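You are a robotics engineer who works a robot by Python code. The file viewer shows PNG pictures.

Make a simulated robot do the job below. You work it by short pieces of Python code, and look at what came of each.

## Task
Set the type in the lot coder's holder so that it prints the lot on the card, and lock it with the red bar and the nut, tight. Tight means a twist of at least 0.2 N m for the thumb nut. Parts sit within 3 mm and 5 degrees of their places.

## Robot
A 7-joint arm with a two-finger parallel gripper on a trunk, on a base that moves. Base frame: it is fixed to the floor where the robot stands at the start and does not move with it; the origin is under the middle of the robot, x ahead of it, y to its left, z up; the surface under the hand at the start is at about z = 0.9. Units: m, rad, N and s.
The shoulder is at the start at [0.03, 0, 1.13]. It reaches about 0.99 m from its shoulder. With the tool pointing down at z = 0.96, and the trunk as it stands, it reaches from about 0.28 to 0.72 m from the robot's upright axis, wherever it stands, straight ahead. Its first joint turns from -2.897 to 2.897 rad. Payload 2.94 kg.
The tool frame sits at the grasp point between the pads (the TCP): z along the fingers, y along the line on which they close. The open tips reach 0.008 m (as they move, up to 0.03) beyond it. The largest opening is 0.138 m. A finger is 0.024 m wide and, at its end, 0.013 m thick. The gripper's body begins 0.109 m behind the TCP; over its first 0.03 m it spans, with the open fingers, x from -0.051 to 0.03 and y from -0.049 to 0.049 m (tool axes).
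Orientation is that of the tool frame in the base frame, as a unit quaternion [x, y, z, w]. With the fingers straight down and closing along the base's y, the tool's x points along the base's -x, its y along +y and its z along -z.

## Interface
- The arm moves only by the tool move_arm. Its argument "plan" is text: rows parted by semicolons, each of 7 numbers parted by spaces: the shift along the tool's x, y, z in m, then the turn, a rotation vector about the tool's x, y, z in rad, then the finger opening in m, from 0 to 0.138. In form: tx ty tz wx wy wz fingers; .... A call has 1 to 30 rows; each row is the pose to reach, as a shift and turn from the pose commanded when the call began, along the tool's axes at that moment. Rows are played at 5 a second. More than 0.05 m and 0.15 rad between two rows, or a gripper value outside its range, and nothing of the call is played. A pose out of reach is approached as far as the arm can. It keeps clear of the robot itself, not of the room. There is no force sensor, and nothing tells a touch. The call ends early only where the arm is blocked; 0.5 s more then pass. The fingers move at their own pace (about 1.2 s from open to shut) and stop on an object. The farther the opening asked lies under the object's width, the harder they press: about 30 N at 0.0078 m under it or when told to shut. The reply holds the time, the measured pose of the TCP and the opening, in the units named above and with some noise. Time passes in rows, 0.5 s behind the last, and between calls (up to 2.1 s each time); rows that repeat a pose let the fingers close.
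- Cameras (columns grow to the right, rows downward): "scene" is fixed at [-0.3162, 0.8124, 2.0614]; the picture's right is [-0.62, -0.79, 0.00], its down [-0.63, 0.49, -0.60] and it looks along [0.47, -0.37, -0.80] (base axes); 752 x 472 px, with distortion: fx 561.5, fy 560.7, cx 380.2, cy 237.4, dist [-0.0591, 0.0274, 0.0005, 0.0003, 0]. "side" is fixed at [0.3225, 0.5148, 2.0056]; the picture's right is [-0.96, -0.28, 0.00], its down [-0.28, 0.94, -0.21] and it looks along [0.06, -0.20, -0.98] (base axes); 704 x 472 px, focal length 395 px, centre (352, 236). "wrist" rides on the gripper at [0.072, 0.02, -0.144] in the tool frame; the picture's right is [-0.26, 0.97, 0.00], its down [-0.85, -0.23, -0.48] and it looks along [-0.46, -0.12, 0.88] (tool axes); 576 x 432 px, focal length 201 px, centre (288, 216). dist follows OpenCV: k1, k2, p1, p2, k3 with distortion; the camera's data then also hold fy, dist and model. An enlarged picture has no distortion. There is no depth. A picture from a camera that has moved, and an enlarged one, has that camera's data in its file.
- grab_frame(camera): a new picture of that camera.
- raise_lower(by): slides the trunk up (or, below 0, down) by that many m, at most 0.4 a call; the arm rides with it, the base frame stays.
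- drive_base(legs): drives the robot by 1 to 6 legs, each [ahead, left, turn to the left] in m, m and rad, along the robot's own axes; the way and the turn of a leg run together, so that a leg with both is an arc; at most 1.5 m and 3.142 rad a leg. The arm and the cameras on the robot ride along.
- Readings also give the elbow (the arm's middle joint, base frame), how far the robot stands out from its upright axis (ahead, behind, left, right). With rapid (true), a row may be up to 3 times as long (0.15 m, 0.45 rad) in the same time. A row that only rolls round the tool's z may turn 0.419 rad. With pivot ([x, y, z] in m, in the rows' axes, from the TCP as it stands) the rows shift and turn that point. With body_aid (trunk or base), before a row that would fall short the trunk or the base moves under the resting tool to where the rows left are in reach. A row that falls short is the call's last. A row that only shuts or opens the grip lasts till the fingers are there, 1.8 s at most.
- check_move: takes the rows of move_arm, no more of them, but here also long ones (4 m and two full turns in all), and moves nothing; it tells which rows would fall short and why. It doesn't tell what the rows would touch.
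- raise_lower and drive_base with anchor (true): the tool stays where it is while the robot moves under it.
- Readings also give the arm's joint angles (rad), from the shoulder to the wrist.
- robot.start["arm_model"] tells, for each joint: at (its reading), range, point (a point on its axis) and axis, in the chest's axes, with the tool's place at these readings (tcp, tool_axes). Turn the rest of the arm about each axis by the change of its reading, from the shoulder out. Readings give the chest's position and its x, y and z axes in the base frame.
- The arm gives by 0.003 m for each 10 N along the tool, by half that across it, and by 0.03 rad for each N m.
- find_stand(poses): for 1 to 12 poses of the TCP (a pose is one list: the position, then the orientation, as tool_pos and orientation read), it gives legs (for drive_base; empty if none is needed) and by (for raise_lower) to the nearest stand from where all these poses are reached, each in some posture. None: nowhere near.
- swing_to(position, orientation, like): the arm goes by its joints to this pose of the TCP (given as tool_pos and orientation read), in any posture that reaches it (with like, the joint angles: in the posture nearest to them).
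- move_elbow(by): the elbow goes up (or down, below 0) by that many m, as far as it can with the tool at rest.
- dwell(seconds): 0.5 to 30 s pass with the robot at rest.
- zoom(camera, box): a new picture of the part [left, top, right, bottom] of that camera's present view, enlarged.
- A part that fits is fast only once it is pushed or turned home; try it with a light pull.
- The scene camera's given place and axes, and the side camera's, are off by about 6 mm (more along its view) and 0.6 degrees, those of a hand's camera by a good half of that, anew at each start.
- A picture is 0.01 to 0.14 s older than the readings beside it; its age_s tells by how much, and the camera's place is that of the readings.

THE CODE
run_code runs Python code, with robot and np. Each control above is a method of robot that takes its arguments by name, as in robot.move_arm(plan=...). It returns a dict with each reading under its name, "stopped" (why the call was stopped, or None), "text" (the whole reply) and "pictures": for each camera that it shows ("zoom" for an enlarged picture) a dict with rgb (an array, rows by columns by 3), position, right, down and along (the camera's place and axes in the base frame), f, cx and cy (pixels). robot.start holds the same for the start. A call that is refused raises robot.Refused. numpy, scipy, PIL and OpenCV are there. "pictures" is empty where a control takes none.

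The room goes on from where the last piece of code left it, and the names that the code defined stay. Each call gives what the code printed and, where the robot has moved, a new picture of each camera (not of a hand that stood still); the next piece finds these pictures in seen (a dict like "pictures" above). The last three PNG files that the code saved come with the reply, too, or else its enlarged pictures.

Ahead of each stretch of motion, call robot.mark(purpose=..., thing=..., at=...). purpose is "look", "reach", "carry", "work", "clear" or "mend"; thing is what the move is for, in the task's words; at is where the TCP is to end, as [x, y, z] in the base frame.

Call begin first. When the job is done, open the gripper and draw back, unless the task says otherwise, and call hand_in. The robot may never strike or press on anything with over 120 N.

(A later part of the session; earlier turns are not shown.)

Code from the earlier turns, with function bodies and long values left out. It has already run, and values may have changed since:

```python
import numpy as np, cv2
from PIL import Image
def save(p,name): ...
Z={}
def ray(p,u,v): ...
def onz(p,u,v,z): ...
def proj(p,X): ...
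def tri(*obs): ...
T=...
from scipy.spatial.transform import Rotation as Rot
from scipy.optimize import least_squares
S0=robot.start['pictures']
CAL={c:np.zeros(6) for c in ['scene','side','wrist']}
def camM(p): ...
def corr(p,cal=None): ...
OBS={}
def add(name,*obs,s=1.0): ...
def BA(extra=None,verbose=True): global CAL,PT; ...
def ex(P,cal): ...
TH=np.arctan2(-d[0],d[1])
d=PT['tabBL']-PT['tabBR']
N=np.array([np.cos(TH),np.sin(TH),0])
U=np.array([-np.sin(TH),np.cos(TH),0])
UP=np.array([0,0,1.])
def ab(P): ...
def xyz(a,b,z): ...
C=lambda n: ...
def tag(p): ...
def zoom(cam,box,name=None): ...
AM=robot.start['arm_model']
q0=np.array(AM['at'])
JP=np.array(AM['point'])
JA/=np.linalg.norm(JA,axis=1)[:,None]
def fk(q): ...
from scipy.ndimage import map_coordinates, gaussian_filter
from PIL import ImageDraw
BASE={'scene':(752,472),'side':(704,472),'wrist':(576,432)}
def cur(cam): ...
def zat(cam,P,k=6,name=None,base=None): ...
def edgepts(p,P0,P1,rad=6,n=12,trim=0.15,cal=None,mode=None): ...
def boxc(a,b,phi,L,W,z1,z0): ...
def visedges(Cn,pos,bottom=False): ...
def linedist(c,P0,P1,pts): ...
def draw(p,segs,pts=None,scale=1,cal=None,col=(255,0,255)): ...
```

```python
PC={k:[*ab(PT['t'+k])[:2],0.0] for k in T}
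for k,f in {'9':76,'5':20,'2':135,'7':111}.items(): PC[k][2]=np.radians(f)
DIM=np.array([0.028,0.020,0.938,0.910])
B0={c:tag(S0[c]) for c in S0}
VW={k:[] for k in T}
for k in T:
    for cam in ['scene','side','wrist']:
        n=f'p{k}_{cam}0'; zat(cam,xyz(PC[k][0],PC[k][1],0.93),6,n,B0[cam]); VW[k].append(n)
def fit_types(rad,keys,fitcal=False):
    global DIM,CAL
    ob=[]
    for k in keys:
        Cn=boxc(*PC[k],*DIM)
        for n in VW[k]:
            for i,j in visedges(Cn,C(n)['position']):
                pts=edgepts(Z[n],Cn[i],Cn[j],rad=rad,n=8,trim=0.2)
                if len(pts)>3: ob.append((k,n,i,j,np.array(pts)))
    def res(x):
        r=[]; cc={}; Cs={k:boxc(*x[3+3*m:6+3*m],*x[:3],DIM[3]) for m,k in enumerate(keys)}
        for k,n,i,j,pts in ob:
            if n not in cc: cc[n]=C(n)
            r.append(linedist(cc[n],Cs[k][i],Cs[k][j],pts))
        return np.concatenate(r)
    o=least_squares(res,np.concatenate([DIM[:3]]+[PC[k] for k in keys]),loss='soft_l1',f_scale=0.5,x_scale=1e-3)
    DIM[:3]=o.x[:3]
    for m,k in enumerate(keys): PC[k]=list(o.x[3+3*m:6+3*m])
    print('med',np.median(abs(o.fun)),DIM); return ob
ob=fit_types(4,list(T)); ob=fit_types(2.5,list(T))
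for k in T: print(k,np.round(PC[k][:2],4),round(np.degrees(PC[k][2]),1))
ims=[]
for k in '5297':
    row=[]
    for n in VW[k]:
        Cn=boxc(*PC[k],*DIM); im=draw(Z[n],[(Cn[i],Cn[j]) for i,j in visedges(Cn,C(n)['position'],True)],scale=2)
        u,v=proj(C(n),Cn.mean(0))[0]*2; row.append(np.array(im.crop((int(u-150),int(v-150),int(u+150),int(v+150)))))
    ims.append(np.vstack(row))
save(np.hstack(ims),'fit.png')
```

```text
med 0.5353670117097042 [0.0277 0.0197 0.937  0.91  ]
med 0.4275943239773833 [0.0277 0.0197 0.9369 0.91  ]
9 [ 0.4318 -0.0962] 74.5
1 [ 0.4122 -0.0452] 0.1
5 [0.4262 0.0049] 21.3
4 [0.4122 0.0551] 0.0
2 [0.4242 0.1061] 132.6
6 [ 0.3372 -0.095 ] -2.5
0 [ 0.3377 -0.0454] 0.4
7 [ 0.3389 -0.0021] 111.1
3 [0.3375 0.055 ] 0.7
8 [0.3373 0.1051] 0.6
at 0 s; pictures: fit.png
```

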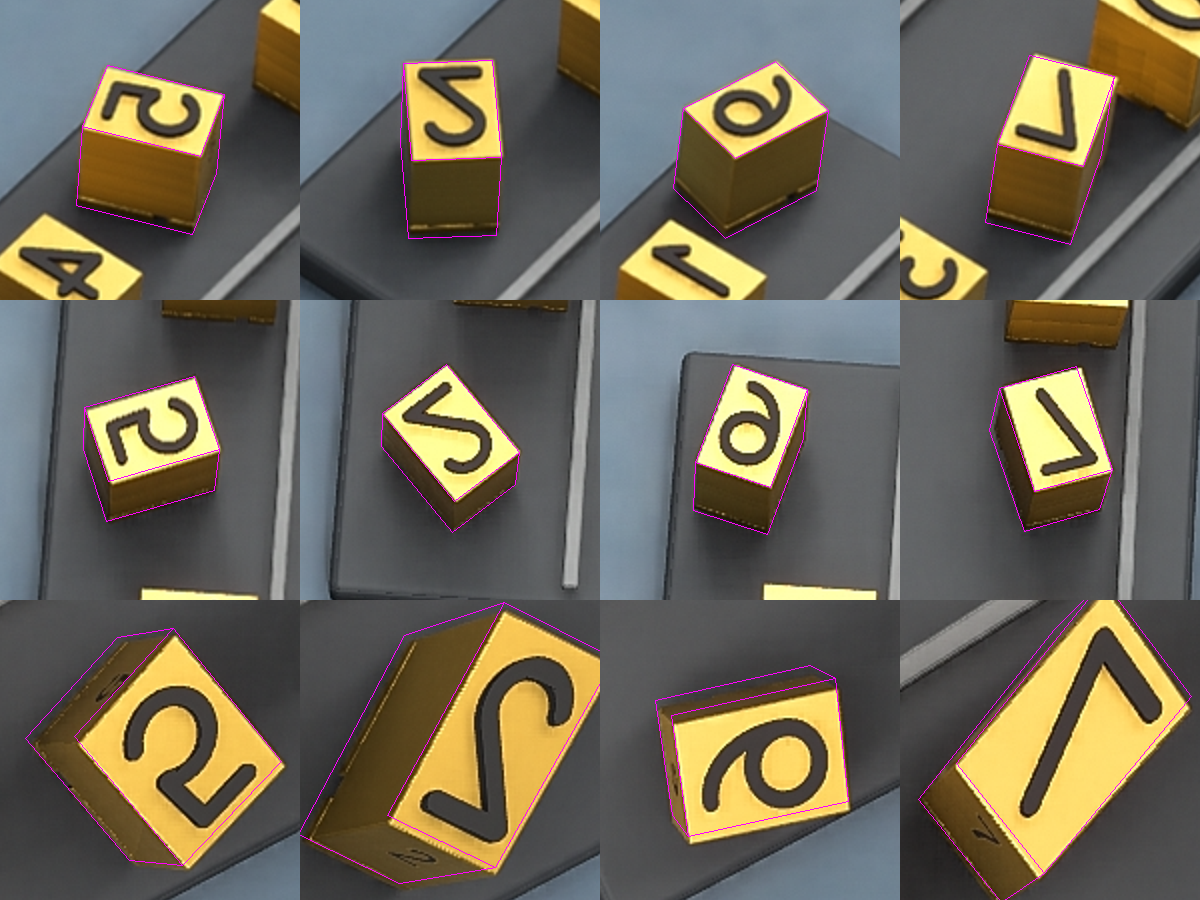

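```python
for n,p in Z.items():
    if p['cam']=='wrist': print(n,p['position'],p['right'],p['along'],p['f'],p['cx'],p['cy'])
for i in range(4):
    r=robot.grab_frame(camera='wrist'); print(r['text'][:400] if i==0 else '', r['pictures']['wrist']['position'], r['pictures']['wrist']['along'])
print(r.keys())
```

```text
wr_b [ 0.3794 -0.0535  1.3806] [ 0.2618  0.9651 -0.0015] [ 0.4605 -0.1263 -0.8787] 579.9 95.0 622.1
wr_25 [ 0.3794 -0.0535  1.3806] [ 0.2618  0.9651 -0.0015] [ 0.4605 -0.1263 -0.8787] 1288.7 -396.8 1032.0
wr_bar [ 0.3794 -0.0535  1.3806] [ 0.2618  0.9651 -0.0015] [ 0.4605 -0.1263 -0.8787] 1526.1 -1606.7 576.0
wrist0 [ 0.3794 -0.0535  1.3806] [ 0.2618  0.9651 -0.0015] [ 0.4605 -0.1263 -0.8787] 201.4 288.0 216.0
wr_card [ 0.3794 -0.0535  1.3806] [ 0.2618  0.9651 -0.0015] [ 0.4605 -0.1263 -0.8787] 395.4 10.5 345.6
p9_wrist0 [ 0.3794 -0.0535  1.3806] [ 0.2618  0.9651 -0.0015] [ 0.4605 -0.1263 -0.8787] 1208.2 96.0 720.0
p1_wrist0 [ 0.3794 -0.0535  1.3806] [ 0.2618  0.9651 -0.0015] [ 0.4605 -0.1263 -0.8787] 1208.2 -24.0 852.0
p5_wrist0 [ 0.3794 -0.0535  1.3806] [ 0.2618  0.9651 -0.0015] [ 0.4605 -0.1263 -0.8787] 1208.2 -180.0 888.0
p4_wrist0 [ 0.3794 -0.0535  1.3806] [ 0.2618  0.9651 -0.0015] [ 0.4605 -0.1263 -0.8787] 1208.2 -324.0 1020.0
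p2_wrist0 [ 0.3794 -0.0535  1.3806] [ 0.2618  0.9651 -0.0015] [ 0.4605 -0.1263 -0.8787] 1208.2 -498.0 1068.0
p6_wrist0 [ 0.3794 -0.0535  1.3806] [ 0.2618  0.9651 -0.0015] [ 0.4605 -0.1263 -0.8787] 1208.2 210.0 1008.0
p0_wrist0 [ 0.3794 -0.0535  1.3806] [ 0.2618  0.9651 -0.0015] [ 0.4605 -0.1263 -0.8787] 1208.2 66.0 1098.0
p7_wrist0 [ 0.3794 -0.0535  1.3806] [ 0.2618  0.9651 -0.0015] [ 0.4605 -0.1263 -0.8787] 1208.2 -72.0 1176.0
p3_wrist0 [ 0.3794 -0.0535  1.3806] [ 0.2618  0.9651 -0.0015] [ 0.4605 -0.1263 -0.8787] 1208.2 -258.0 1296.0
p8_wrist0 [ 0.3794 -0.0535  1.3806] [ 0.2618  0.9651 -0.0015] [ 0.4605 -0.1263 -0.8787] 1208.2 -438.0 1296.0
taken [ 0.3794 -0.0535  1.3806] [ 0.4605 -0.1263 -0.8787]
 [ 0.3794 -0.0535  1.3806] [ 0.4605 -0.1263 -0.8787]
 [ 0.3794 -0.0535  1.3806] [ 0.4605 -0.1263 -0.8787]
 [ 0.3794 -0.0535  1.3806] [ 0.4605 -0.1263 -0.8787]
dict_keys(['stopped', 'text', 'taken', 'pictures'])
at 0 s; pictures: none, as the robot has not moved
```

```python
for nm,a,b in [('railB_b',('si_h2',262,172),('sc_stud',310,96)),('railB_f',('si_h2',287,174),('sc_stud',328,111)),('railF_b',('si_h2',390,182),('sc_stud',400,166)),('railF_f',('si_h2',415,183),('sc_stud',418,178)),
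 ('rib',('si_h2',361,120),('sc_stud',419,129)),('bodyB',('si_h2',226,346),('sc_stud',182,216)),('bodyF',('si_h2',429,360),('sc_stud',326,327)),
 ('lotBR',('si_h1',326,129),('sc_h',473,62)),('lotFR',('si_h1',424,135),('sc_h',508,92)),('lotFL',('si_h1',413,333),('sc_h',441,152)),('lotBL',('si_h1',314,326),('sc_h',404,122))]:
    X,e=tri((C(a[0]),*a[1:]),(C(b[0]),*b[1:])); print(nm,ab(X),e)
zat('scene',xyz(0.375,0.32,0.93),8,'h_sc1',B0['scene'])
zat('scene',xyz(0.375,0.44,0.93),12,'h_sc2',B0['scene'])
zat('scene',xyz(0.375,0.335,0.93),16,'h_sc3',B0['scene'])
```

```text
railB_b [0.3967 0.4289 0.9417] [0.0001, 0.0001]
railB_f [0.3895 0.4288 0.9407] [0.0001, 0.0001]
railF_b [0.3604 0.4289 0.9407] [0.0001, 0.0001]
railF_f [0.3534 0.4286 0.9412] [0.0001, 0.0001]
rib [0.3692 0.4121 0.9308] [0.0001, 0.0001]
bodyB [0.4032 0.4776 0.9288] [0.0001, 0.0001]
bodyF [0.3458 0.4771 0.9287] [0.0, 0.0]
lotBR [0.3888 0.2754 0.954 ] [0.0008, 0.0008]
lotFR [0.3611 0.2755 0.9506] [0.0005, 0.0005]
lotFL [0.361  0.3329 0.9561] [0.0003, 0.0003]
lotBL [0.3889 0.3329 0.9587] [0.0003, 0.0003]
at 0 s; pictures: 060_zoom.png, 061_zoom.png, 062_zoom.png
```

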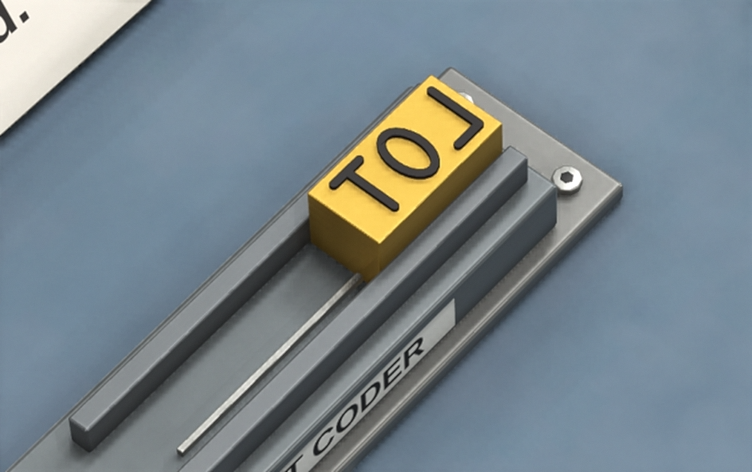

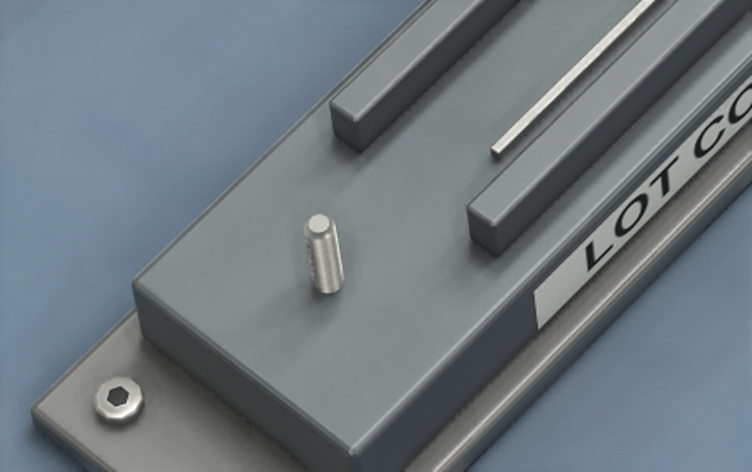

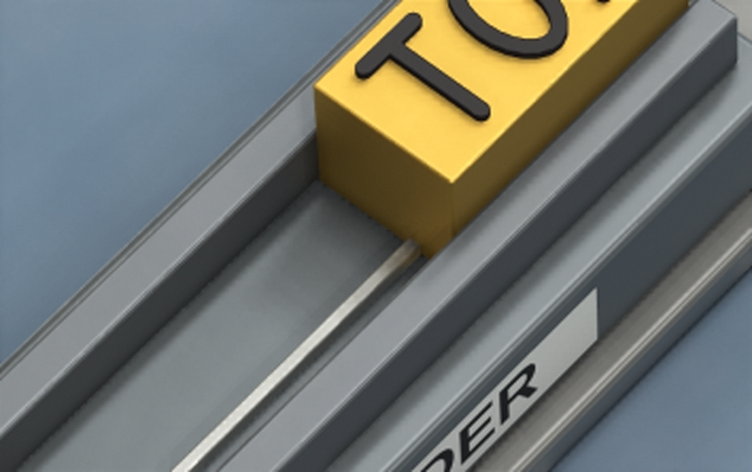

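```python
def Rtool(psi):
    x=np.cos(psi)*N+np.sin(psi)*U; z=-UP; return np.array([x,np.cross(z,x),z]).T
def pose(a,b,z,psi): return [*map(float,xyz(a,b,z)),*map(float,Rot.from_matrix(Rtool(np.radians(psi))).as_quat())]
poses=[pose(0.426,0.005,0.955,111),pose(0.432,-0.096,0.955,165),pose(0.339,-0.002,0.955,201),pose(0.375,0.345,0.973,90),pose(0.75,0.335,0.932,270),pose(0.75,0.335,1.05,270),pose(0.3165,0.668,0.932,180),pose(0.375,0.453,0.97,180)]
r=robot.find_stand(poses=poses); print(r['text'])
tgt=xyz(0.075,0.22,0)[:2]; th=TH
c,s=np.cos(-th/2),np.sin(-th/2); v=np.array([c*tgt[0]-s*tgt[1],s*tgt[0]+c*tgt[1]])/np.sinc(th/2/np.pi); print(tgt,v,th)
zoom('scene',[380,220,600,400],'sc_under')
```

```text
legs: [[0.15, 0.3, 0.0]]
by: -0.2
[0.027  0.2309] [0.0514 0.2271] 0.21192585101137212
at 0 s; pictures: scene, wrist, side, 064_zoom.png
```

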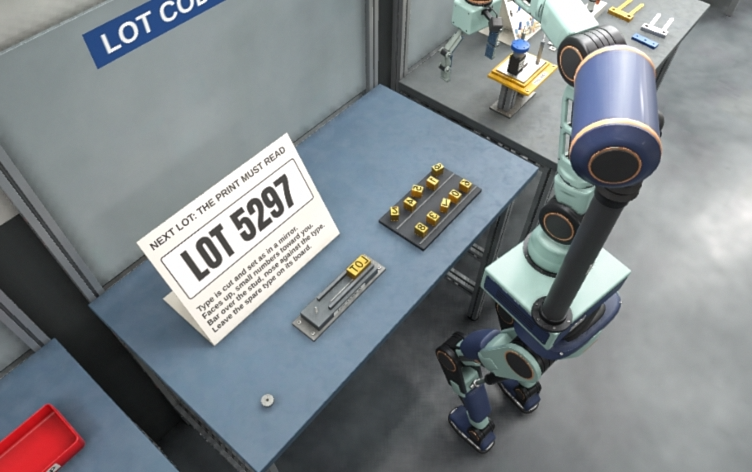

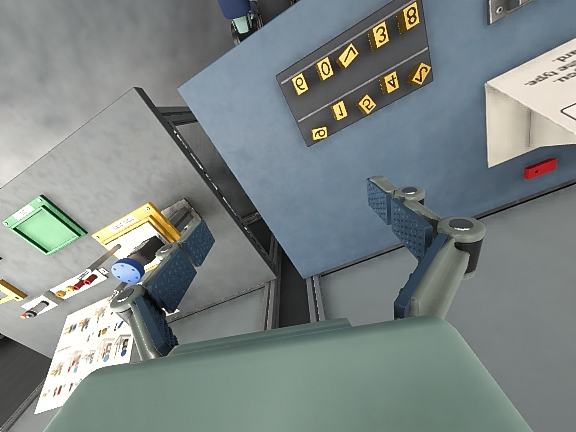

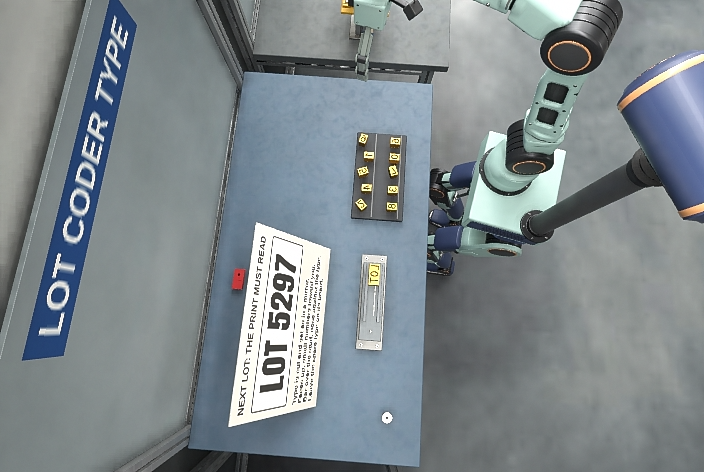

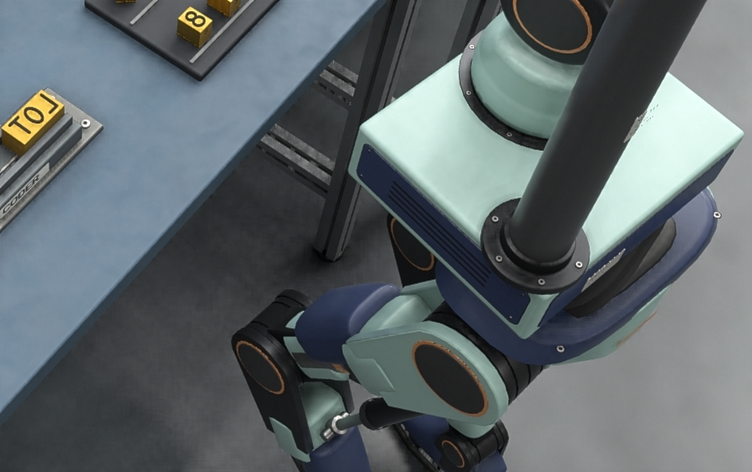

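```python
for z in (0.97,0.98,0.99): print(z,[onz(C('sc_under'),*p,z) for p in [(360,128),(535,290),(743,133)]])
CMDp=np.array([0.4519,-0.074,1.2365]); CMDR=Rot.from_quat([0,1,0,0]).as_matrix()
def row(p,Rm,g,p0=None,R0=None):
    p0=CMDp if p0 is None else p0; R0=CMDR if R0 is None else R0
    return [*(R0.T@(p-p0)),*Rot.from_matrix(R0.T@Rm).as_rotvec(),g]
def plan(rows): return '; '.join(' '.join('%.5f'%x for x in r) for r in rows)
Rz=Rot.from_rotvec([0,0,-TH]).as_matrix()
def chk(a0,b0,seq,dz=0):
    rows=[row(np.array([a-a0,b-b0,z-dz]),Rz@Rtool(np.radians(psi)),0.04) for a,b,z,psi in seq]
    return robot.check_move(plan=plan(rows))['text']
for a0,b0 in [(0.075,0.22),(0.075,0.27)]:
    print(a0,b0)
    print(chk(a0,b0,[(0.426,0.005,0.955,111),(0.426,0.005,1.02,111),(0.375,0.345,1.02,90),(0.375,0.345,0.973,90),(0.375,0.4,1.02,120),(0.432,-0.096,0.955,165)]))
    print(chk(a0,b0,[(0.6,0.15,1.1,220),(0.75,0.15,1.05,270),(0.75,0.335,1.0,270),(0.75,0.335,0.932,270)]))
    print(chk(a0,b0,[(0.6,0.15,1.1,220),(0.75,0.15,1.05,270),(0.75,0.335,1.0,270),(0.75,0.335,0.932,270)],0.08))
```

```text
0.97 [array([0.1027, 0.1559, 0.97  ]), array([-0.1046,  0.1554,  0.97  ]), array([-0.1145, -0.1149,  0.97  ])]
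0.98 [array([0.0989, 0.1619, 0.98  ]), array([-0.1066,  0.1614,  0.98  ]), array([-0.1163, -0.1064,  0.98  ])]
0.99 [array([0.095 , 0.1679, 0.99  ]), array([-0.1085,  0.1674,  0.99  ]), array([-0.1182, -0.0979,  0.99  ])]
0.075 0.22
every row is in reach
every row is in reach
every row is in reach
0.075 0.27
every row is in reach
every row is in reach
every row is in reach
at 0 s; pictures: scene, wrist, side
```

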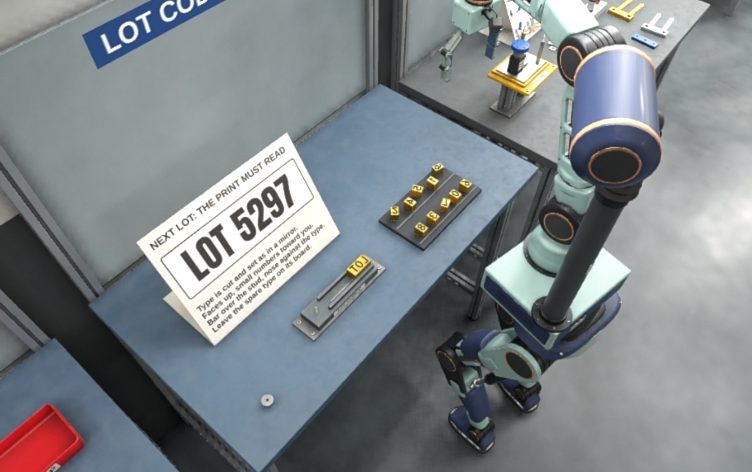

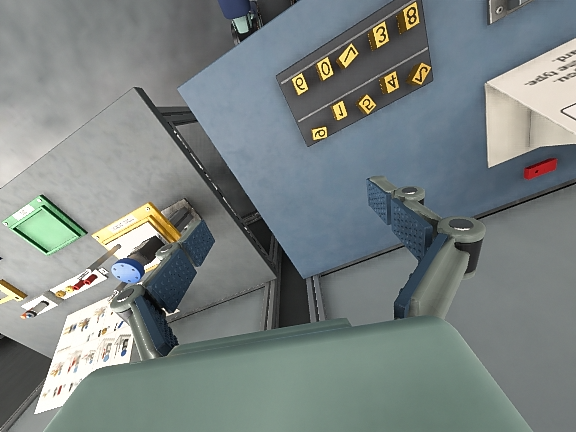

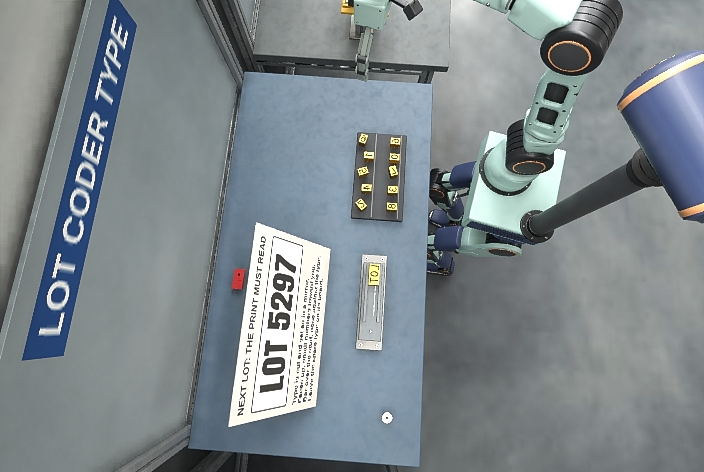

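```python
robot.mark(purpose='reach',thing='type 5',at=[float(x) for x in xyz(0.527,0.146,1.2365)])
r=robot.drive_base(legs=[[0.0514,0.2271,0.212]]); print(r['text']); LAST=r
```

```text
t: 2.4
tool_pos: [0.4864, 0.2508, 1.235]
orientation: [-0.109, 0.994, -0.001, 0.0]
opening: 0.1381
joint angles: [-0.152, 0.129, -0.368, 1.475, 0.045, 1.545, -0.215]
elbow: [0.1343, 0.2489, 1.4827]
trunk travel left (down, up): [-0.35, 0.104]
robot x, y, heading: [0.0268, 0.2274, 0.217]
stands out: [0.503, 0.283, 0.29, 0.283]
chest position: [0.0288, 0.2251, 1.1291]
chest axes: [[0.9763, 0.2164, -0.0001], [-0.2164, 0.9763, -0.0004], [0.0, 0.0004, 1.0]]
at 2 s; pictures: scene, wrist, side
```

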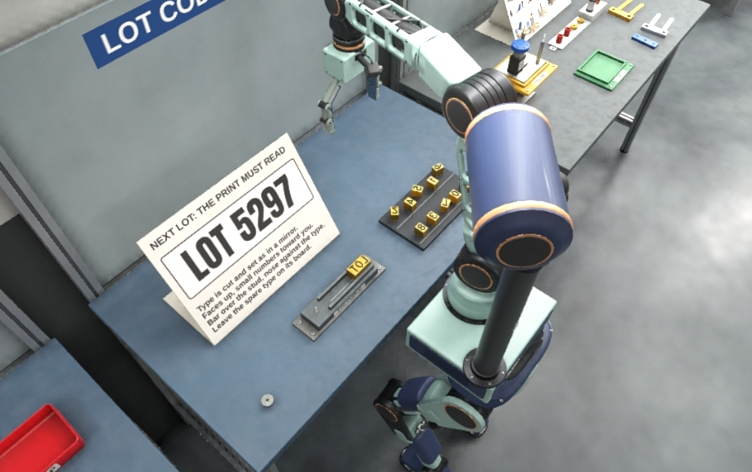

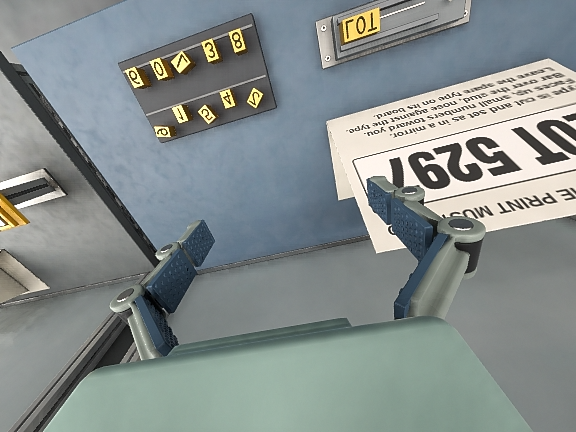

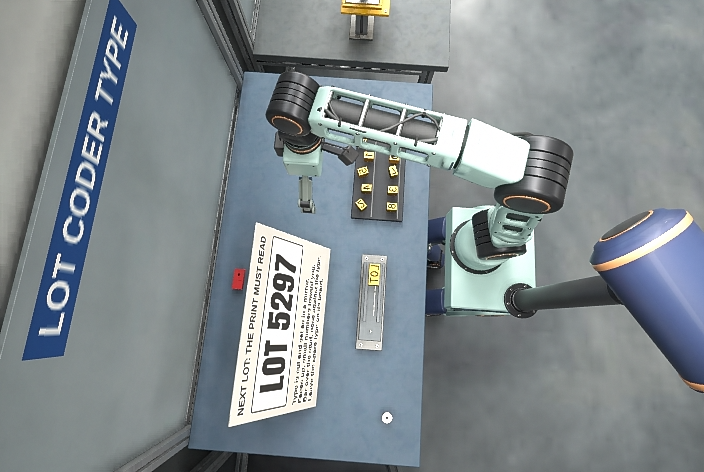

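```python
VIEWS={}   # wrist stand id -> reading
def wshots(vid,keys=(),holder=(),k=6):
    b=cur('wrist'); b['vid']=vid; Z[f'w{vid}']=b; VIEWS[vid]=LAST
    for kk in keys:
        n=f'p{kk}_wrist{vid}'; zat('wrist',xyz(PC[kk][0],PC[kk][1],0.93),k,n,b)['vid']=vid; VW[kk].append(n)
    for i,(bb,kz) in enumerate(holder):
        n=f'h{i}_wrist{vid}'; zat('wrist',xyz(0.375,bb,0.94),kz,n,b)['vid']=vid; HV.append(n)
HV=['si_h1','si_h2','sc_stud','h_sc1','h_sc2']
for n,p in Z.items():
    if p['cam']=='wrist': p['vid']=0
wshots(1,'0123456789',[(0.30,6),(0.37,6),(0.44,6)])
zoom('side',[250,60,480,215],'si_fore')
zoom('scene',[300,0,500,140],'sc_fore')
```

```text
at 2 s; pictures: 088_zoom.png, 089_zoom.png, 090_zoom.png
```

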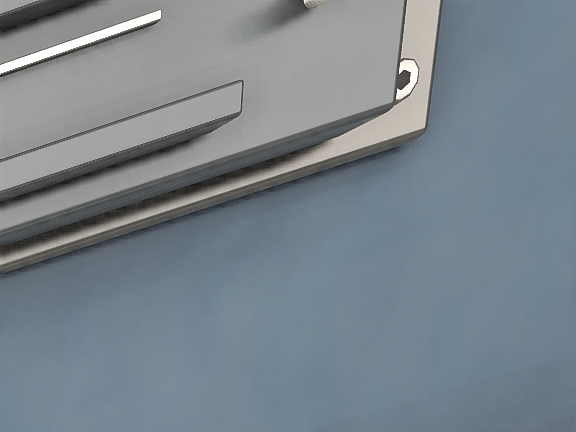

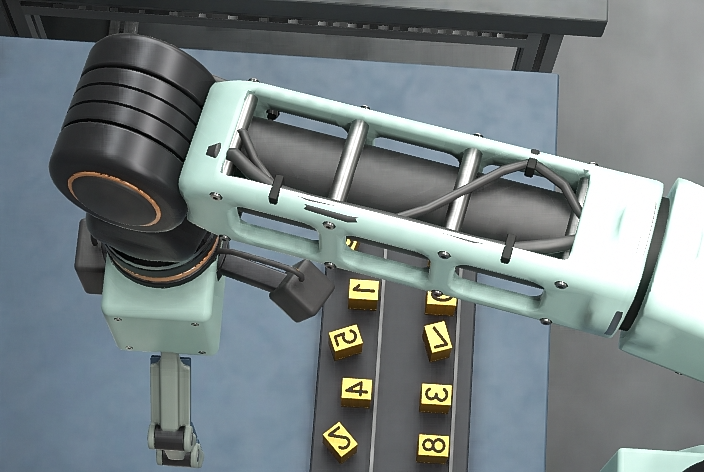

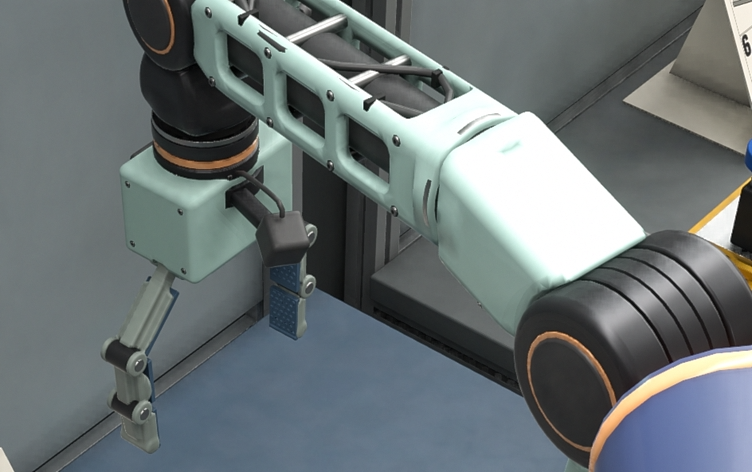

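```python
from scipy.ndimage import gaussian_filter1d
CMD=np.array([*ab([0.4863,0.2508,1.2352]),180+np.degrees(0.2182-TH),0.138])  # a,b,z,psi(deg),opening
LOG=[]
def path(wps,v=0.04,w=0.14,blend=0.35,ease=2.0,start=None):
    W=np.array([CMD if start is None else start]+[list(x) for x in wps],float)
    def cost(D): return np.maximum(np.maximum(np.linalg.norm(D[:,:3],axis=1)/v,abs(np.radians(D[:,3]))/w),1e-6)
    # round the corners with quadratic blends
    pts=[W[0]]
    L=np.linalg.norm(np.diff(W[:,:3],axis=0),axis=1)
    for i in range(1,len(W)-1):
        d=min(L[i-1],L[i])*blend*1.0+1e-9
        A=W[i]+(W[i-1]-W[i])*min(0.5,d/max(L[i-1],1e-9)); B=W[i]+(W[i+1]-W[i])*min(0.5,d/max(L[i],1e-9))
        for t in np.linspace(0,1,9): pts.append((1-t)**2*A+2*t*(1-t)*W[i]+t*t*B)
    pts.append(W[-1]); pts=np.array(pts)
    s=np.concatenate([[0],np.cumsum(cost(np.diff(pts,axis=0)))]); tot=s[-1]
    n=max(1,int(np.ceil(tot+ease)))
    while True:
        sp=np.minimum(1,np.minimum((np.arange(n)+0.7)/(ease*0.8+1e-6),(n-np.arange(n)-0.5)/(ease*1.3+1e-6)))
        if sp.sum()>=tot: break
        n+=1
    ss=np.cumsum(sp)/sp.sum()*tot
    return [np.array([np.interp(x,s,pts[:,j]) for j in range(5)]) for x in ss]
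def torows(P):
    p0=xyz(*CMD[:3]); R0=Rtool(np.radians(CMD[3]))
    return [[*(R0.T@(xyz(*q[:3])-p0)),0,0,-np.radians(q[3]-CMD[3]),min(max(q[4],0),0.138)] for q in P]
def rd(r):
    Rm=Rot.from_quat(r['orientation']).as_matrix(); x=Rm[:,0]
    return np.array([*ab(r['tool_pos']),np.degrees(np.arctan2(x@U,x@N))%360,r['opening']]),np.degrees([Rm[:,2]@N,Rm[:,2]@U])
def run(P,**kw):
    global CMD,LAST
    while len(P):
        Q,P=P[:30],P[30:]
        r=robot.move_arm(plan=plan(torows(Q)),**kw); LAST=r; CMD=np.array(Q[-1],float)
        m,tilt=rd(r); LOG.append((CMD.copy(),m,tilt,r['joint angles']))
        print('t',r['t'],'rows',len(Q),'cmd',CMD,'meas',m,'tilt',tilt.round(2),'stopped',r['stopped']); print('  q',r['joint angles'],'elbow',ab(r['elbow']),'chest z',r['chest position'][2])
        if r['stopped']: print(r['text']); break
    return r
def mark(purpose,thing,q): robot.mark(purpose=purpose,thing=thing,at=[round(float(x),4) for x in xyz(*q[:3])])
def gpose(k,off=0.003,z=0.9555,g=0.044,e=0.0):
    a,b,f=PC[k]; return [a-np.sin(f)*off+np.cos(f)*e,b+np.cos(f)*off+np.sin(f)*e,z,np.degrees(f)+90,g]
q=gpose('5',z=0.99)
P=path([[q[0]+0.004,q[1]+0.006,1.04,q[3]+5,0.05],q])
print(len(P),robot.check_move(plan=plan(torows(P)))['text'])
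mark('reach','type 5',gpose('5'))
run(P)
wshots(2,'51407')
```

```text
12 every row is in reach
t 5.3 rows 12 cmd [  0.4251   0.0077   0.99   111.2649   0.044 ] meas [  0.4257   0.0077   0.9911 111.1397   0.0446] tilt [ 0.01 -0.16] stopped None
  q [0.063, 0.222, -0.569, 2.133, 0.159, 0.826, 0.478] elbow [0.2111 0.1891 1.4754] chest z 1.1294
at 5 s; pictures: scene, wrist, side, 096_zoom.png, 097_zoom.png, 098_zoom.png
```

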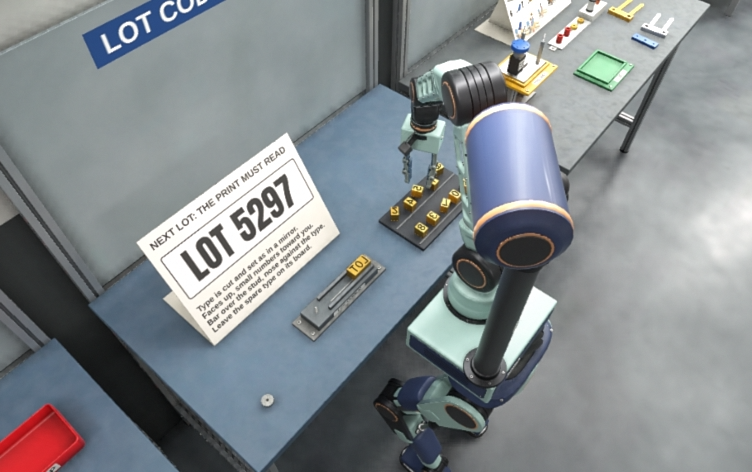

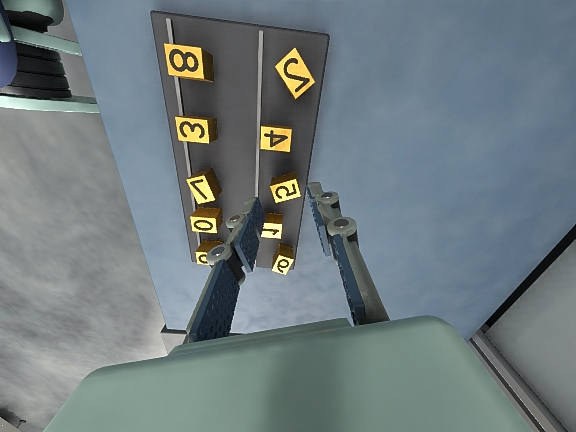

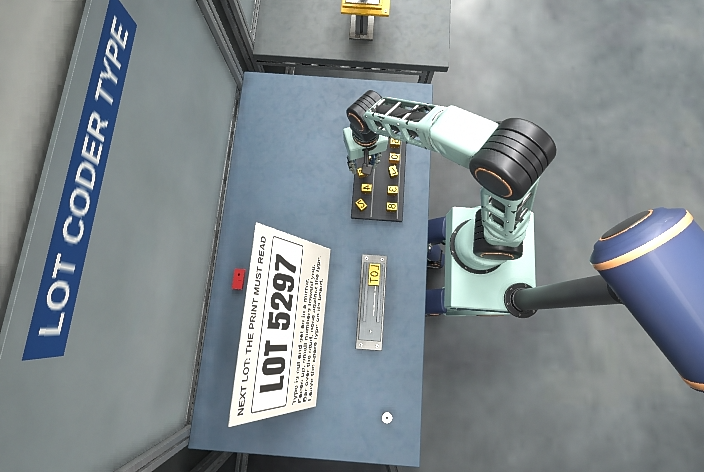

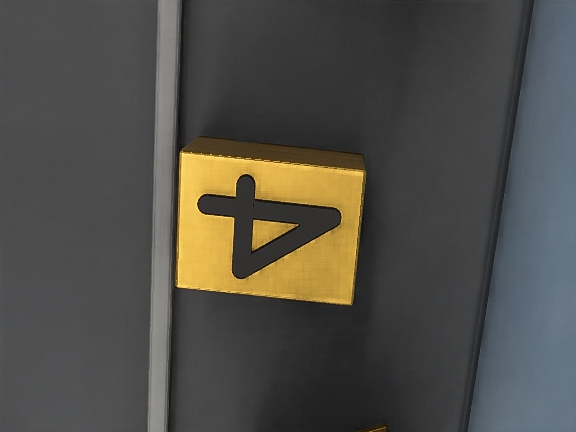

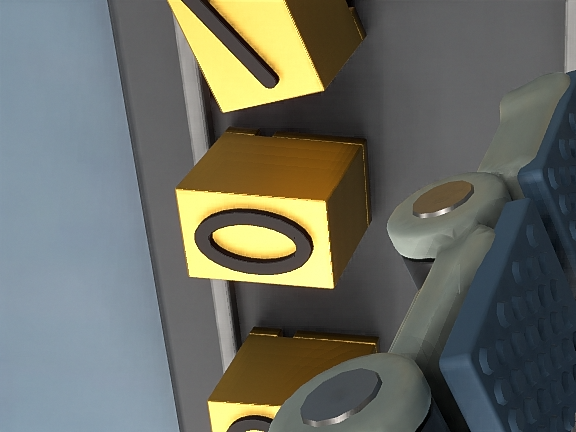

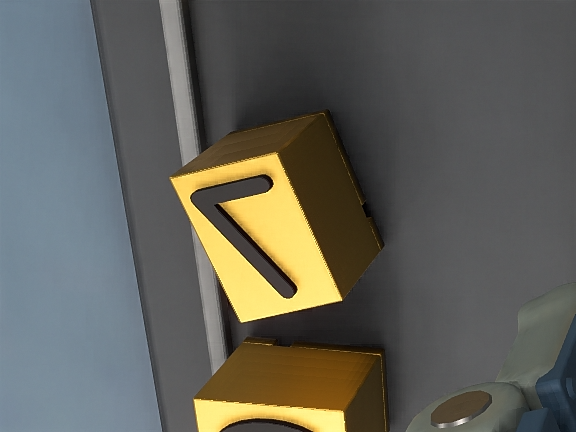

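```python
for kk in '238':
    n=f'p{kk}_wrist2'; zat('wrist',xyz(PC[kk][0],PC[kk][1],0.93),6,n,Z['w2'])['vid']=2; VW[kk].append(n)
VW['1'].remove('p1_wrist2')
VD={}
def corr(p,cal=None,vd=None):
    c=(cal or CAL)[p['cam']]
    if 'M' not in p: p['M']=camM(p)
    M=p['M']; q={k:p[k] for k in ('f','cx','cy','fy','dist') if k in p}
    pos=np.array(p['position'])+M@c[:3]; M2=M@Rot.from_rotvec(c[3:6]).as_matrix()
    d=(VD if vd is None else vd).get(p.get('vid'))
    if d is not None:
        pos=pos+d[:3]; M2=Rot.from_rotvec(d[3:]).as_matrix()@M2
    q['position']=pos; q['right'],q['down'],q['along']=M2.T
    return q
def edge2(p,c,P0,P1,inside=None,rad=6,n=8,trim=0.18,sign=None,ming=6):
    # inside: 3D point on the bright side; else sign-free colour gradient
    if 'f32' not in p: p['f32']=gaussian_filter(p['rgb'].astype(float),(0.8,0.8,0))
    im=p['f32']; ts=np.linspace(trim,1-trim,n)
    uv=proj(c,np.array([P0+(P1-P0)*t for t in ts])); e=uv[-1]-uv[0]; L=np.linalg.norm(e)
    if L<4: return []
    e/=L; nn=np.array([-e[1],e[0]]); s=np.arange(-rad,rad+.01,0.25); out=[]
    if inside is not None and (proj(c,inside)[0]-uv[0])@nn<0: nn=-nn
    for q in uv:
        if not(rad+3<q[0]<im.shape[1]-rad-3 and rad+3<q[1]<im.shape[0]-rad-3): continue
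        pr=0
        for k in (-1.5,0,1.5):
            xy=q+e*k+s[:,None]*nn
            pr=pr+np.stack([map_coordinates(im[...,ch],[xy[:,1]-.5,xy[:,0]-.5],order=1) for ch in range(3)],1)/3
        G=np.gradient(pr,axis=0)*4
        g=(G[:,0]+G[:,1])/2*(sign or 1) if inside is not None else np.linalg.norm(G,axis=1)/1.7
        i=int(np.argmax(g))
        if g[i]<ming or i<2 or i>len(s)-3: continue
        j=slice(max(i-4,0),i+5); w=np.clip(g[j]-0.5*g[i],0,None)
        out.append(q+nn*(w@s[j])/w.sum())
    return out
SIG={'scene':[.004,.004,.008,.007,.007,.007],'side':[.004,.004,.008,.007,.007,.007],'wrist':[.0025,.0025,.004,.004,.004,.004]}
VSIG=np.array([.0004]*3+[.0012]*3)
def collect(radmm):
    ob=[]
    for k in PC:
        Cn=boxc(*PC[k],*DIM); ce=Cn[:4].mean(0)
        for n in VW[k]:
            c=C(n); rad=max(2.5,radmm*1e-3*c['f']/((ce-c['position'])@c['along']))
            for i in range(4):
                pts=edge2(Z[n],c,Cn[i],Cn[(i+1)%4],ce,rad=rad,n=6)
                if len(pts)>3: ob.append((k,n,i,(i+1)%4,np.array(pts)))
    return ob
def BA2(ob):
    global CAL,VD,DIM
    cams=list(CAL); vids=sorted({Z[n]['vid'] for _,n,*_ in ob if Z[n]['cam']=='wrist'}); keys=list(PC)
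    pn=[k for k in OBS if not(k[0]=='t' and k[1].isdigit())]
    def un(x):
        i=0; cal={c:x[6*m:6*m+6] for m,c in enumerate(cams)}; i=18
        vd={v:x[i+6*m:i+6*m+6] for m,v in enumerate(vids)}; i+=6*len(vids)
        dim=x[i:i+3]; i+=3; pc={k:x[i+3*m:i+3*m+3] for m,k in enumerate(keys)}; i+=3*len(keys)
        P={k:x[i+3*m:i+3*m+3] for m,k in enumerate(pn)}
        return cal,vd,dim,pc,P
    def res(x):
        cal,vd,dim,pc,P=un(x); cc={}; r=[]; Cs={k:boxc(*pc[k],*dim,0.91) for k in keys}
        def cam(n):
            if n not in cc: cc[n]=corr(Z[n],cal,vd)
            return cc[n]
        for k,n,i,j,pts in ob:
            d=linedist(cam(n),Cs[k][i],Cs[k][j],pts[[0,len(pts)//2,-1]])/1.0
            r.append(np.sign(d)*np.sqrt(2*(np.sqrt(1+d*d)-1)))
        for k in pn:
            for n,u,v,s in OBS[k]: r.append((proj(cam(n),P[k])[0]-[u,v])/s)
        r+= [cal[c]/SIG[c] for c in cams]+[vd[v]/VSIG for v in vids]
        zt=np.array([P[k][2] for k in ['tabBR','tabFR','tabBL','tabFL']]); zb=np.array([P[k][2] for k in ['bar1','bar2','bar3','bar4','barhole']])
        r.append(np.array(list((zt-zt.mean())/0.002)+list((zb-zb.mean())/0.0005)+[(zt.mean()-0.9)/0.005,(P['scrLB'][2]-P['scrRF'][2])/0.0003,(P['scrLF'][2]-P['scrRF'][2])/0.0003]))
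        return np.concatenate(r)
    x0=np.concatenate([CAL[c] for c in cams]+[VD.get(v,np.zeros(6)) for v in vids]+[DIM[:3]]+[PC[k] for k in keys]+[PT[k] for k in pn])
    o=least_squares(res,x0,x_scale=1e-3,max_nfev=8)
    CAL,vd,dim,pc,P=un(o.x); VD.update(vd); DIM[:3]=dim; PT.update(P)
    for k in keys: PC[k]=list(pc[k])
    print('cost',o.cost,len(o.fun),'med',np.median(abs(o.fun))); return o
import time; t=time.time()
o=BA2(collect(2.0)); o=BA2(collect(0.7)); print(time.time()-t)
print(CAL,VD,DIM)
for k in T: print(k,np.round(PC[k][:2],4),round(np.degrees(PC[k][2]),1))
print({k:ab(PT[k]) for k in ['stud','nut','barhole','scrLB','scrRF','tabFR','tabBL']})
zoom('wrist',[220,160,340,250],'f2')['vid']=2
zat('scene',xyz(0.425,0.007,0.96),8,'f2s')
zat('side',xyz(0.425,0.007,0.96),8,'f2d')
```

```text
cost 21.345202342403653 633 med 0.1413861979798279
cost 24.643284419281578 690 med 0.14165748343298676
16.44024133682251
{'scene': array([ 0.004 ,  0.0017, -0.0004,  0.0025,  0.007 , -0.0037]), 'side': array([-0.0018,  0.0001, -0.0063,  0.0017,  0.001 , -0.0027]), 'wrist': array([ 0.0027, -0.003 , -0.0021, -0.0028,  0.    ,  0.0015])} {0: array([-0.0001, -0.0001, -0.0001, -0.0002,  0.0001,  0.0009]), 1: array([ 0.    ,  0.    , -0.    ,  0.    , -0.0002, -0.0003]), 2: array([ 0.0001,  0.    ,  0.0001,  0.    , -0.0003, -0.0008])} [0.0275 0.0195 0.9396 0.91  ]
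9 [ 0.4312 -0.0933] 74.1
1 [ 0.4116 -0.0423] 0.5
5 [0.4253 0.008 ] 22.3
4 [0.4113 0.0577] 0.6
2 [0.4232 0.1083] 133.1
6 [ 0.3367 -0.0925] 0.5
0 [ 0.3366 -0.0425] 0.5
7 [0.3379 0.0001] 109.2
3 [0.3363 0.0575] 0.5
8 [0.3361 0.1076] 0.6
{'stud': array([0.3736, 0.455 , 0.9526]), 'nut': array([0.3144, 0.6696, 0.9142]), 'barhole': array([0.7482, 0.3306, 0.9129]), 'scrLB': array([0.3955, 0.4929, 0.9112]), 'scrRF': array([0.3518, 0.257 , 0.9112]), 'tabFR': array([ 0.2307, -0.3114,  0.9022]), 'tabBL': array([0.8194, 0.7809, 0.9021])}
at 5 s; pictures: 103_zoom.png, 105_zoom.png, 107_zoom.png
```

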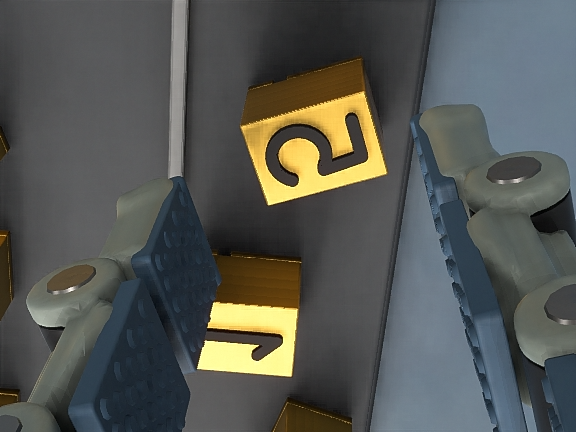

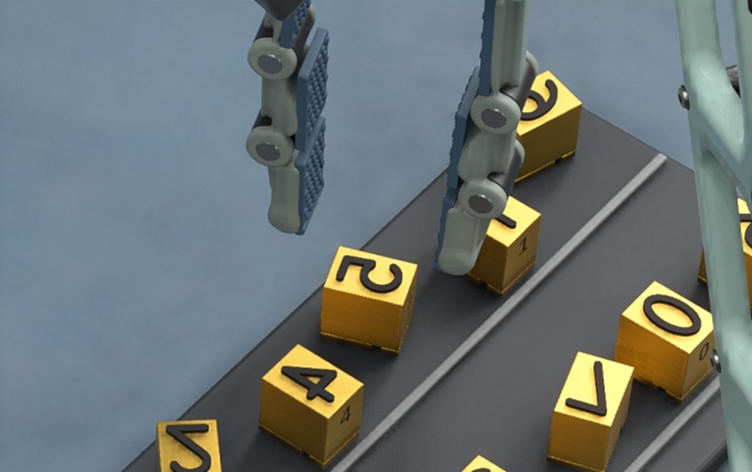

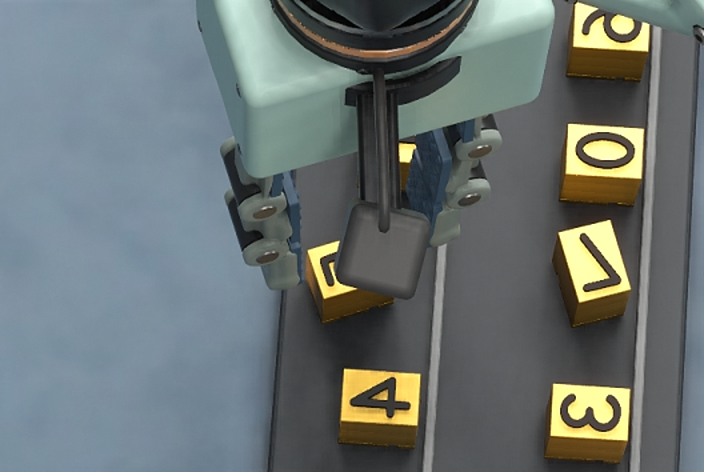

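```python
def toolframe(p):
    # tool pose implied by a wrist picture (nominal mount), with the fitted view correction
    M=camM(p); pos=np.array(p['position']); d=VD.get(p.get('vid'),np.zeros(6))
    Rt=M@MOUNT_R.T; pt=pos-Rt@MOUNT_P
    D=Rot.from_rotvec(d[3:]).as_matrix()
    return pos+d[:3]+D@(pt-pos),D@Rt
ms=[]
for vid,r in [(0,robot.start),(1,VIEWS[1]),(2,VIEWS[2])]:
    p=Z['wrist0'] if vid==0 else Z[f'w{vid}']; Rt=Rot.from_quat(r['orientation']).as_matrix()
    ms.append((Rt.T@(np.array(p['position'])-r['tool_pos']),Rt.T@camM(p))); print(ms[-1][0],Rot.from_matrix(ms[-1][1]).as_rotvec())
MOUNT_P=np.mean([m[0] for m in ms],0); MOUNT_R=Rot.from_matrix([m[1] for m in ms]).mean().as_matrix(); print(MOUNT_P,MOUNT_R)
pt,Rt=toolframe(Z['w2'])
for nm,obs in {'pin+':[('f2',514,169),('f2s',269,150),('f2d',267,256)],'pin-':[('f2',71,278),('f2s',482,203),('f2d',472,198)],'ppin+':[('f2s',272,63),('f2d',265,210)],'ppin-':[('f2s',492,115),('f2d',482,150)],'tip+':[('f2',414,116),('f2s',302,234)],'tip-':[('f2',178,179),('f2s',438,268)]}.items():
    X,e=tri(*[(C(n),u,v) for n,u,v in obs]); print(nm,Rt.T@(X-pt),e)
print(ab(pt))
```

```text
[ 0.0722  0.0207 -0.1438] [-0.3472 -0.4567  1.7925]
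[ 0.0732  0.0202 -0.146 ] [-0.3474 -0.4548  1.7923]
[ 0.0723  0.0188 -0.1443] [-0.348  -0.4545  1.7906]
[ 0.0726  0.0199 -0.1447] [[-0.2608 -0.8486 -0.4602]
 [ 0.9654 -0.2289 -0.125 ]
 [ 0.0008 -0.4769  0.879 ]]
pin+ [ 0.0125  0.0359 -0.0093] [0.0004, 0.0003, 0.0003]
pin- [ 0.0124 -0.0367 -0.0091] [0.0005, 0.0002, 0.0005]
ppin+ [ 0.0116  0.0367 -0.0485] [0.0001, 0.0001]
ppin- [ 0.0134 -0.037  -0.0515] [0.0003, 0.0003]
tip+ [0.0115 0.023  0.0274] [0.0002, 0.0002]
tip- [ 0.0107 -0.0241  0.0282] [0.0001, 0.0001]
[0.425  0.0071 0.9908]
at 5 s; pictures: none, as the robot has not moved
```

```python
q=gpose('5',z=0.957,g=0.040,e=0.0003)
P=path([[q[0],q[1],0.975,q[3],0.042],q],v=0.015)
P+= [np.array([*q[:4],0.023])]*2
run(P)
b=cur('wrist'); b['vid']=3; Z['w3']=b; VIEWS[3]=LAST
zoom('wrist',[235,160,331,232],'g5')['vid']=3
zat('scene',xyz(0.425,0.007,0.94),10,'g5s')
```

```text
t 7.6 rows 7 cmd [  0.4244   0.0109   0.957  112.2754   0.023 ] meas [  0.4239   0.0087   0.9588 112.1644   0.0278] tilt [ 0.01 -0.16] stopped None
  q [0.094, 0.284, -0.541, 2.173, 0.216, 0.735, 0.41] elbow [0.2301 0.1842 1.4674] chest z 1.1294
at 8 s; pictures: scene, wrist, side, 110_zoom.png, 112_zoom.png
```

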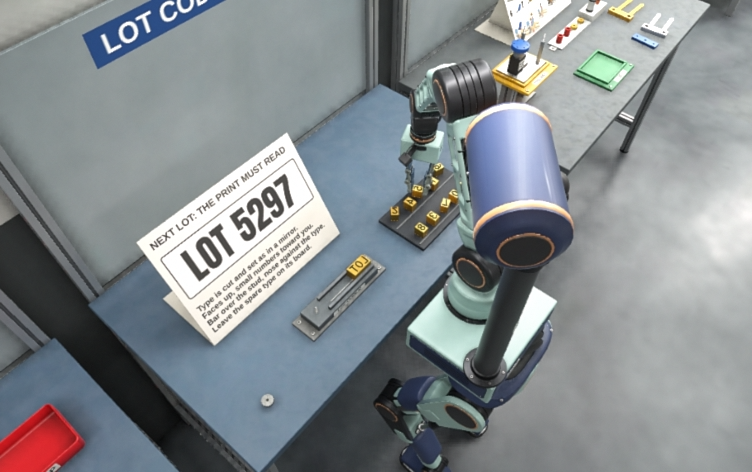

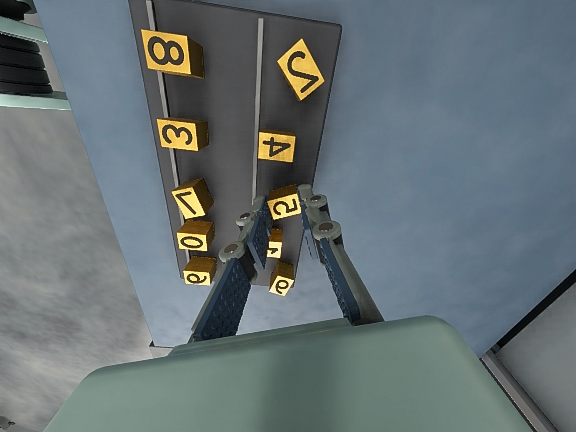

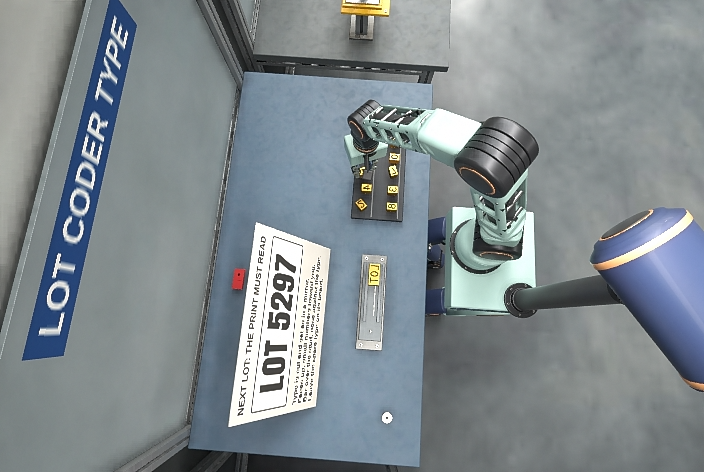

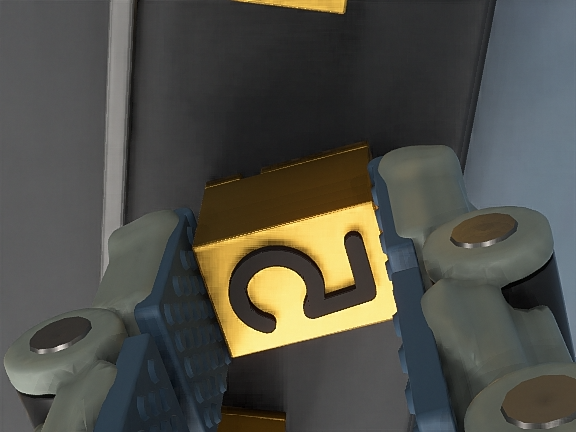

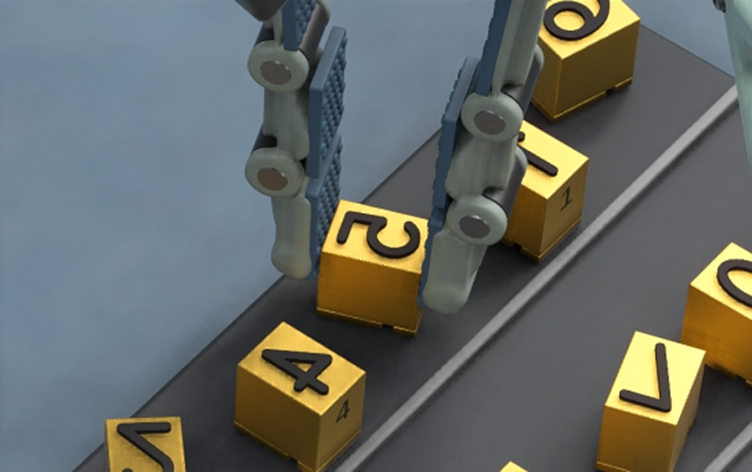

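```python
for kk in '247038':
    n=f'p{kk}_wrist3'; zat('wrist',xyz(PC[kk][0],PC[kk][1],0.93),5,n,Z['w3'])['vid']=3; VW[kk].append(n)
o=BA2(collect(1.5)); o=BA2(collect(0.6))
print(CAL,VD,DIM)
for k in T: print(k,np.round(PC[k][:2],4),round(np.degrees(PC[k][2]),1))
pt,Rt=toolframe(Z['w3']); print('tool',ab(pt),np.degrees([Rt[:,2]@N,Rt[:,2]@U]))
def vert(n,top,bot,z):
    P=onz(C(n),*top,z); zs=np.linspace(z-0.04,z,801); uv=proj(C(n),[[P[0],P[1],q] for q in zs]); i=np.argmin(np.linalg.norm(uv-bot,axis=1)); return z-zs[i],np.linalg.norm(uv[i]-bot)
print('height',vert('p7_wrist2',(342,301),(383,246),DIM[2]),vert('g5s',(317,262),(317,311),DIM[2]),vert('sc_25',(280,307),(274,404),DIM[2]),vert('sc_25',(485,179),(477,274),DIM[2]))
Cn=boxc(*PC['5'],DIM[0],DIM[1],DIM[2],DIM[2]-0.026); print((Cn-pt)@Rt)
draw(Z['g5'],[(Cn[i],Cn[j]) for i,j in visedges(Cn,C('g5')['position'],True)],scale=2).save('fit.png')
```

```text
cost 30.50482347911 768 med 0.1585980880347259
cost 32.06294807688464 768 med 0.16030340646370544
{'scene': array([ 0.0039,  0.0019, -0.0011,  0.0026,  0.0069, -0.0036]), 'side': array([-0.0017,  0.    , -0.0068,  0.0016,  0.0007, -0.0026]), 'wrist': array([ 0.0027, -0.0031, -0.0022, -0.0037,  0.0001,  0.0016])} {0: array([-0.0001, -0.0001, -0.0001, -0.0003,  0.0003,  0.0009]), 1: array([ 0.    ,  0.0001, -0.    ,  0.0002, -0.    , -0.0002]), 2: array([ 0.0003, -0.    , -0.0001,  0.0007, -0.0004, -0.0007]), 3: array([-0.0002,  0.0001,  0.0002, -0.0011,  0.    , -0.    ])} [0.0276 0.0195 0.9392 0.91  ]
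9 [ 0.4314 -0.0935] 74.1
1 [ 0.4118 -0.0424] 0.5
5 [0.4255 0.0079] 22.3
4 [0.4115 0.0577] 0.6
2 [0.4234 0.1084] 133.1
6 [ 0.3369 -0.0926] 0.5
0 [ 0.3367 -0.0426] 0.5
7 [0.3381 0.0001] 109.2
3 [0.3364 0.0575] 0.5
8 [0.3362 0.1076] 0.6
tool [0.4237 0.0086 0.958 ] [0.1424 0.0144]
height (np.float64(0.025900000000000034), np.float64(0.915116445436895)) (np.float64(0.01970000000000005), np.float64(3.818120438203893)) (np.float64(0.026050000000000018), np.float64(0.8123758110756236)) (np.float64(0.025349999999999984), np.float64(0.24171088963810103))
[[ 0.0085  0.0151  0.0188]
 [ 0.0084 -0.0125  0.0188]
 [-0.0111 -0.0124  0.0188]
 [-0.011   0.0151  0.0188]
 [ 0.0085  0.015   0.0448]
 [ 0.0084 -0.0125  0.0448]
 [-0.0111 -0.0125  0.0448]
 [-0.011   0.0151  0.0448]]
at 8 s; pictures: fit.png
```

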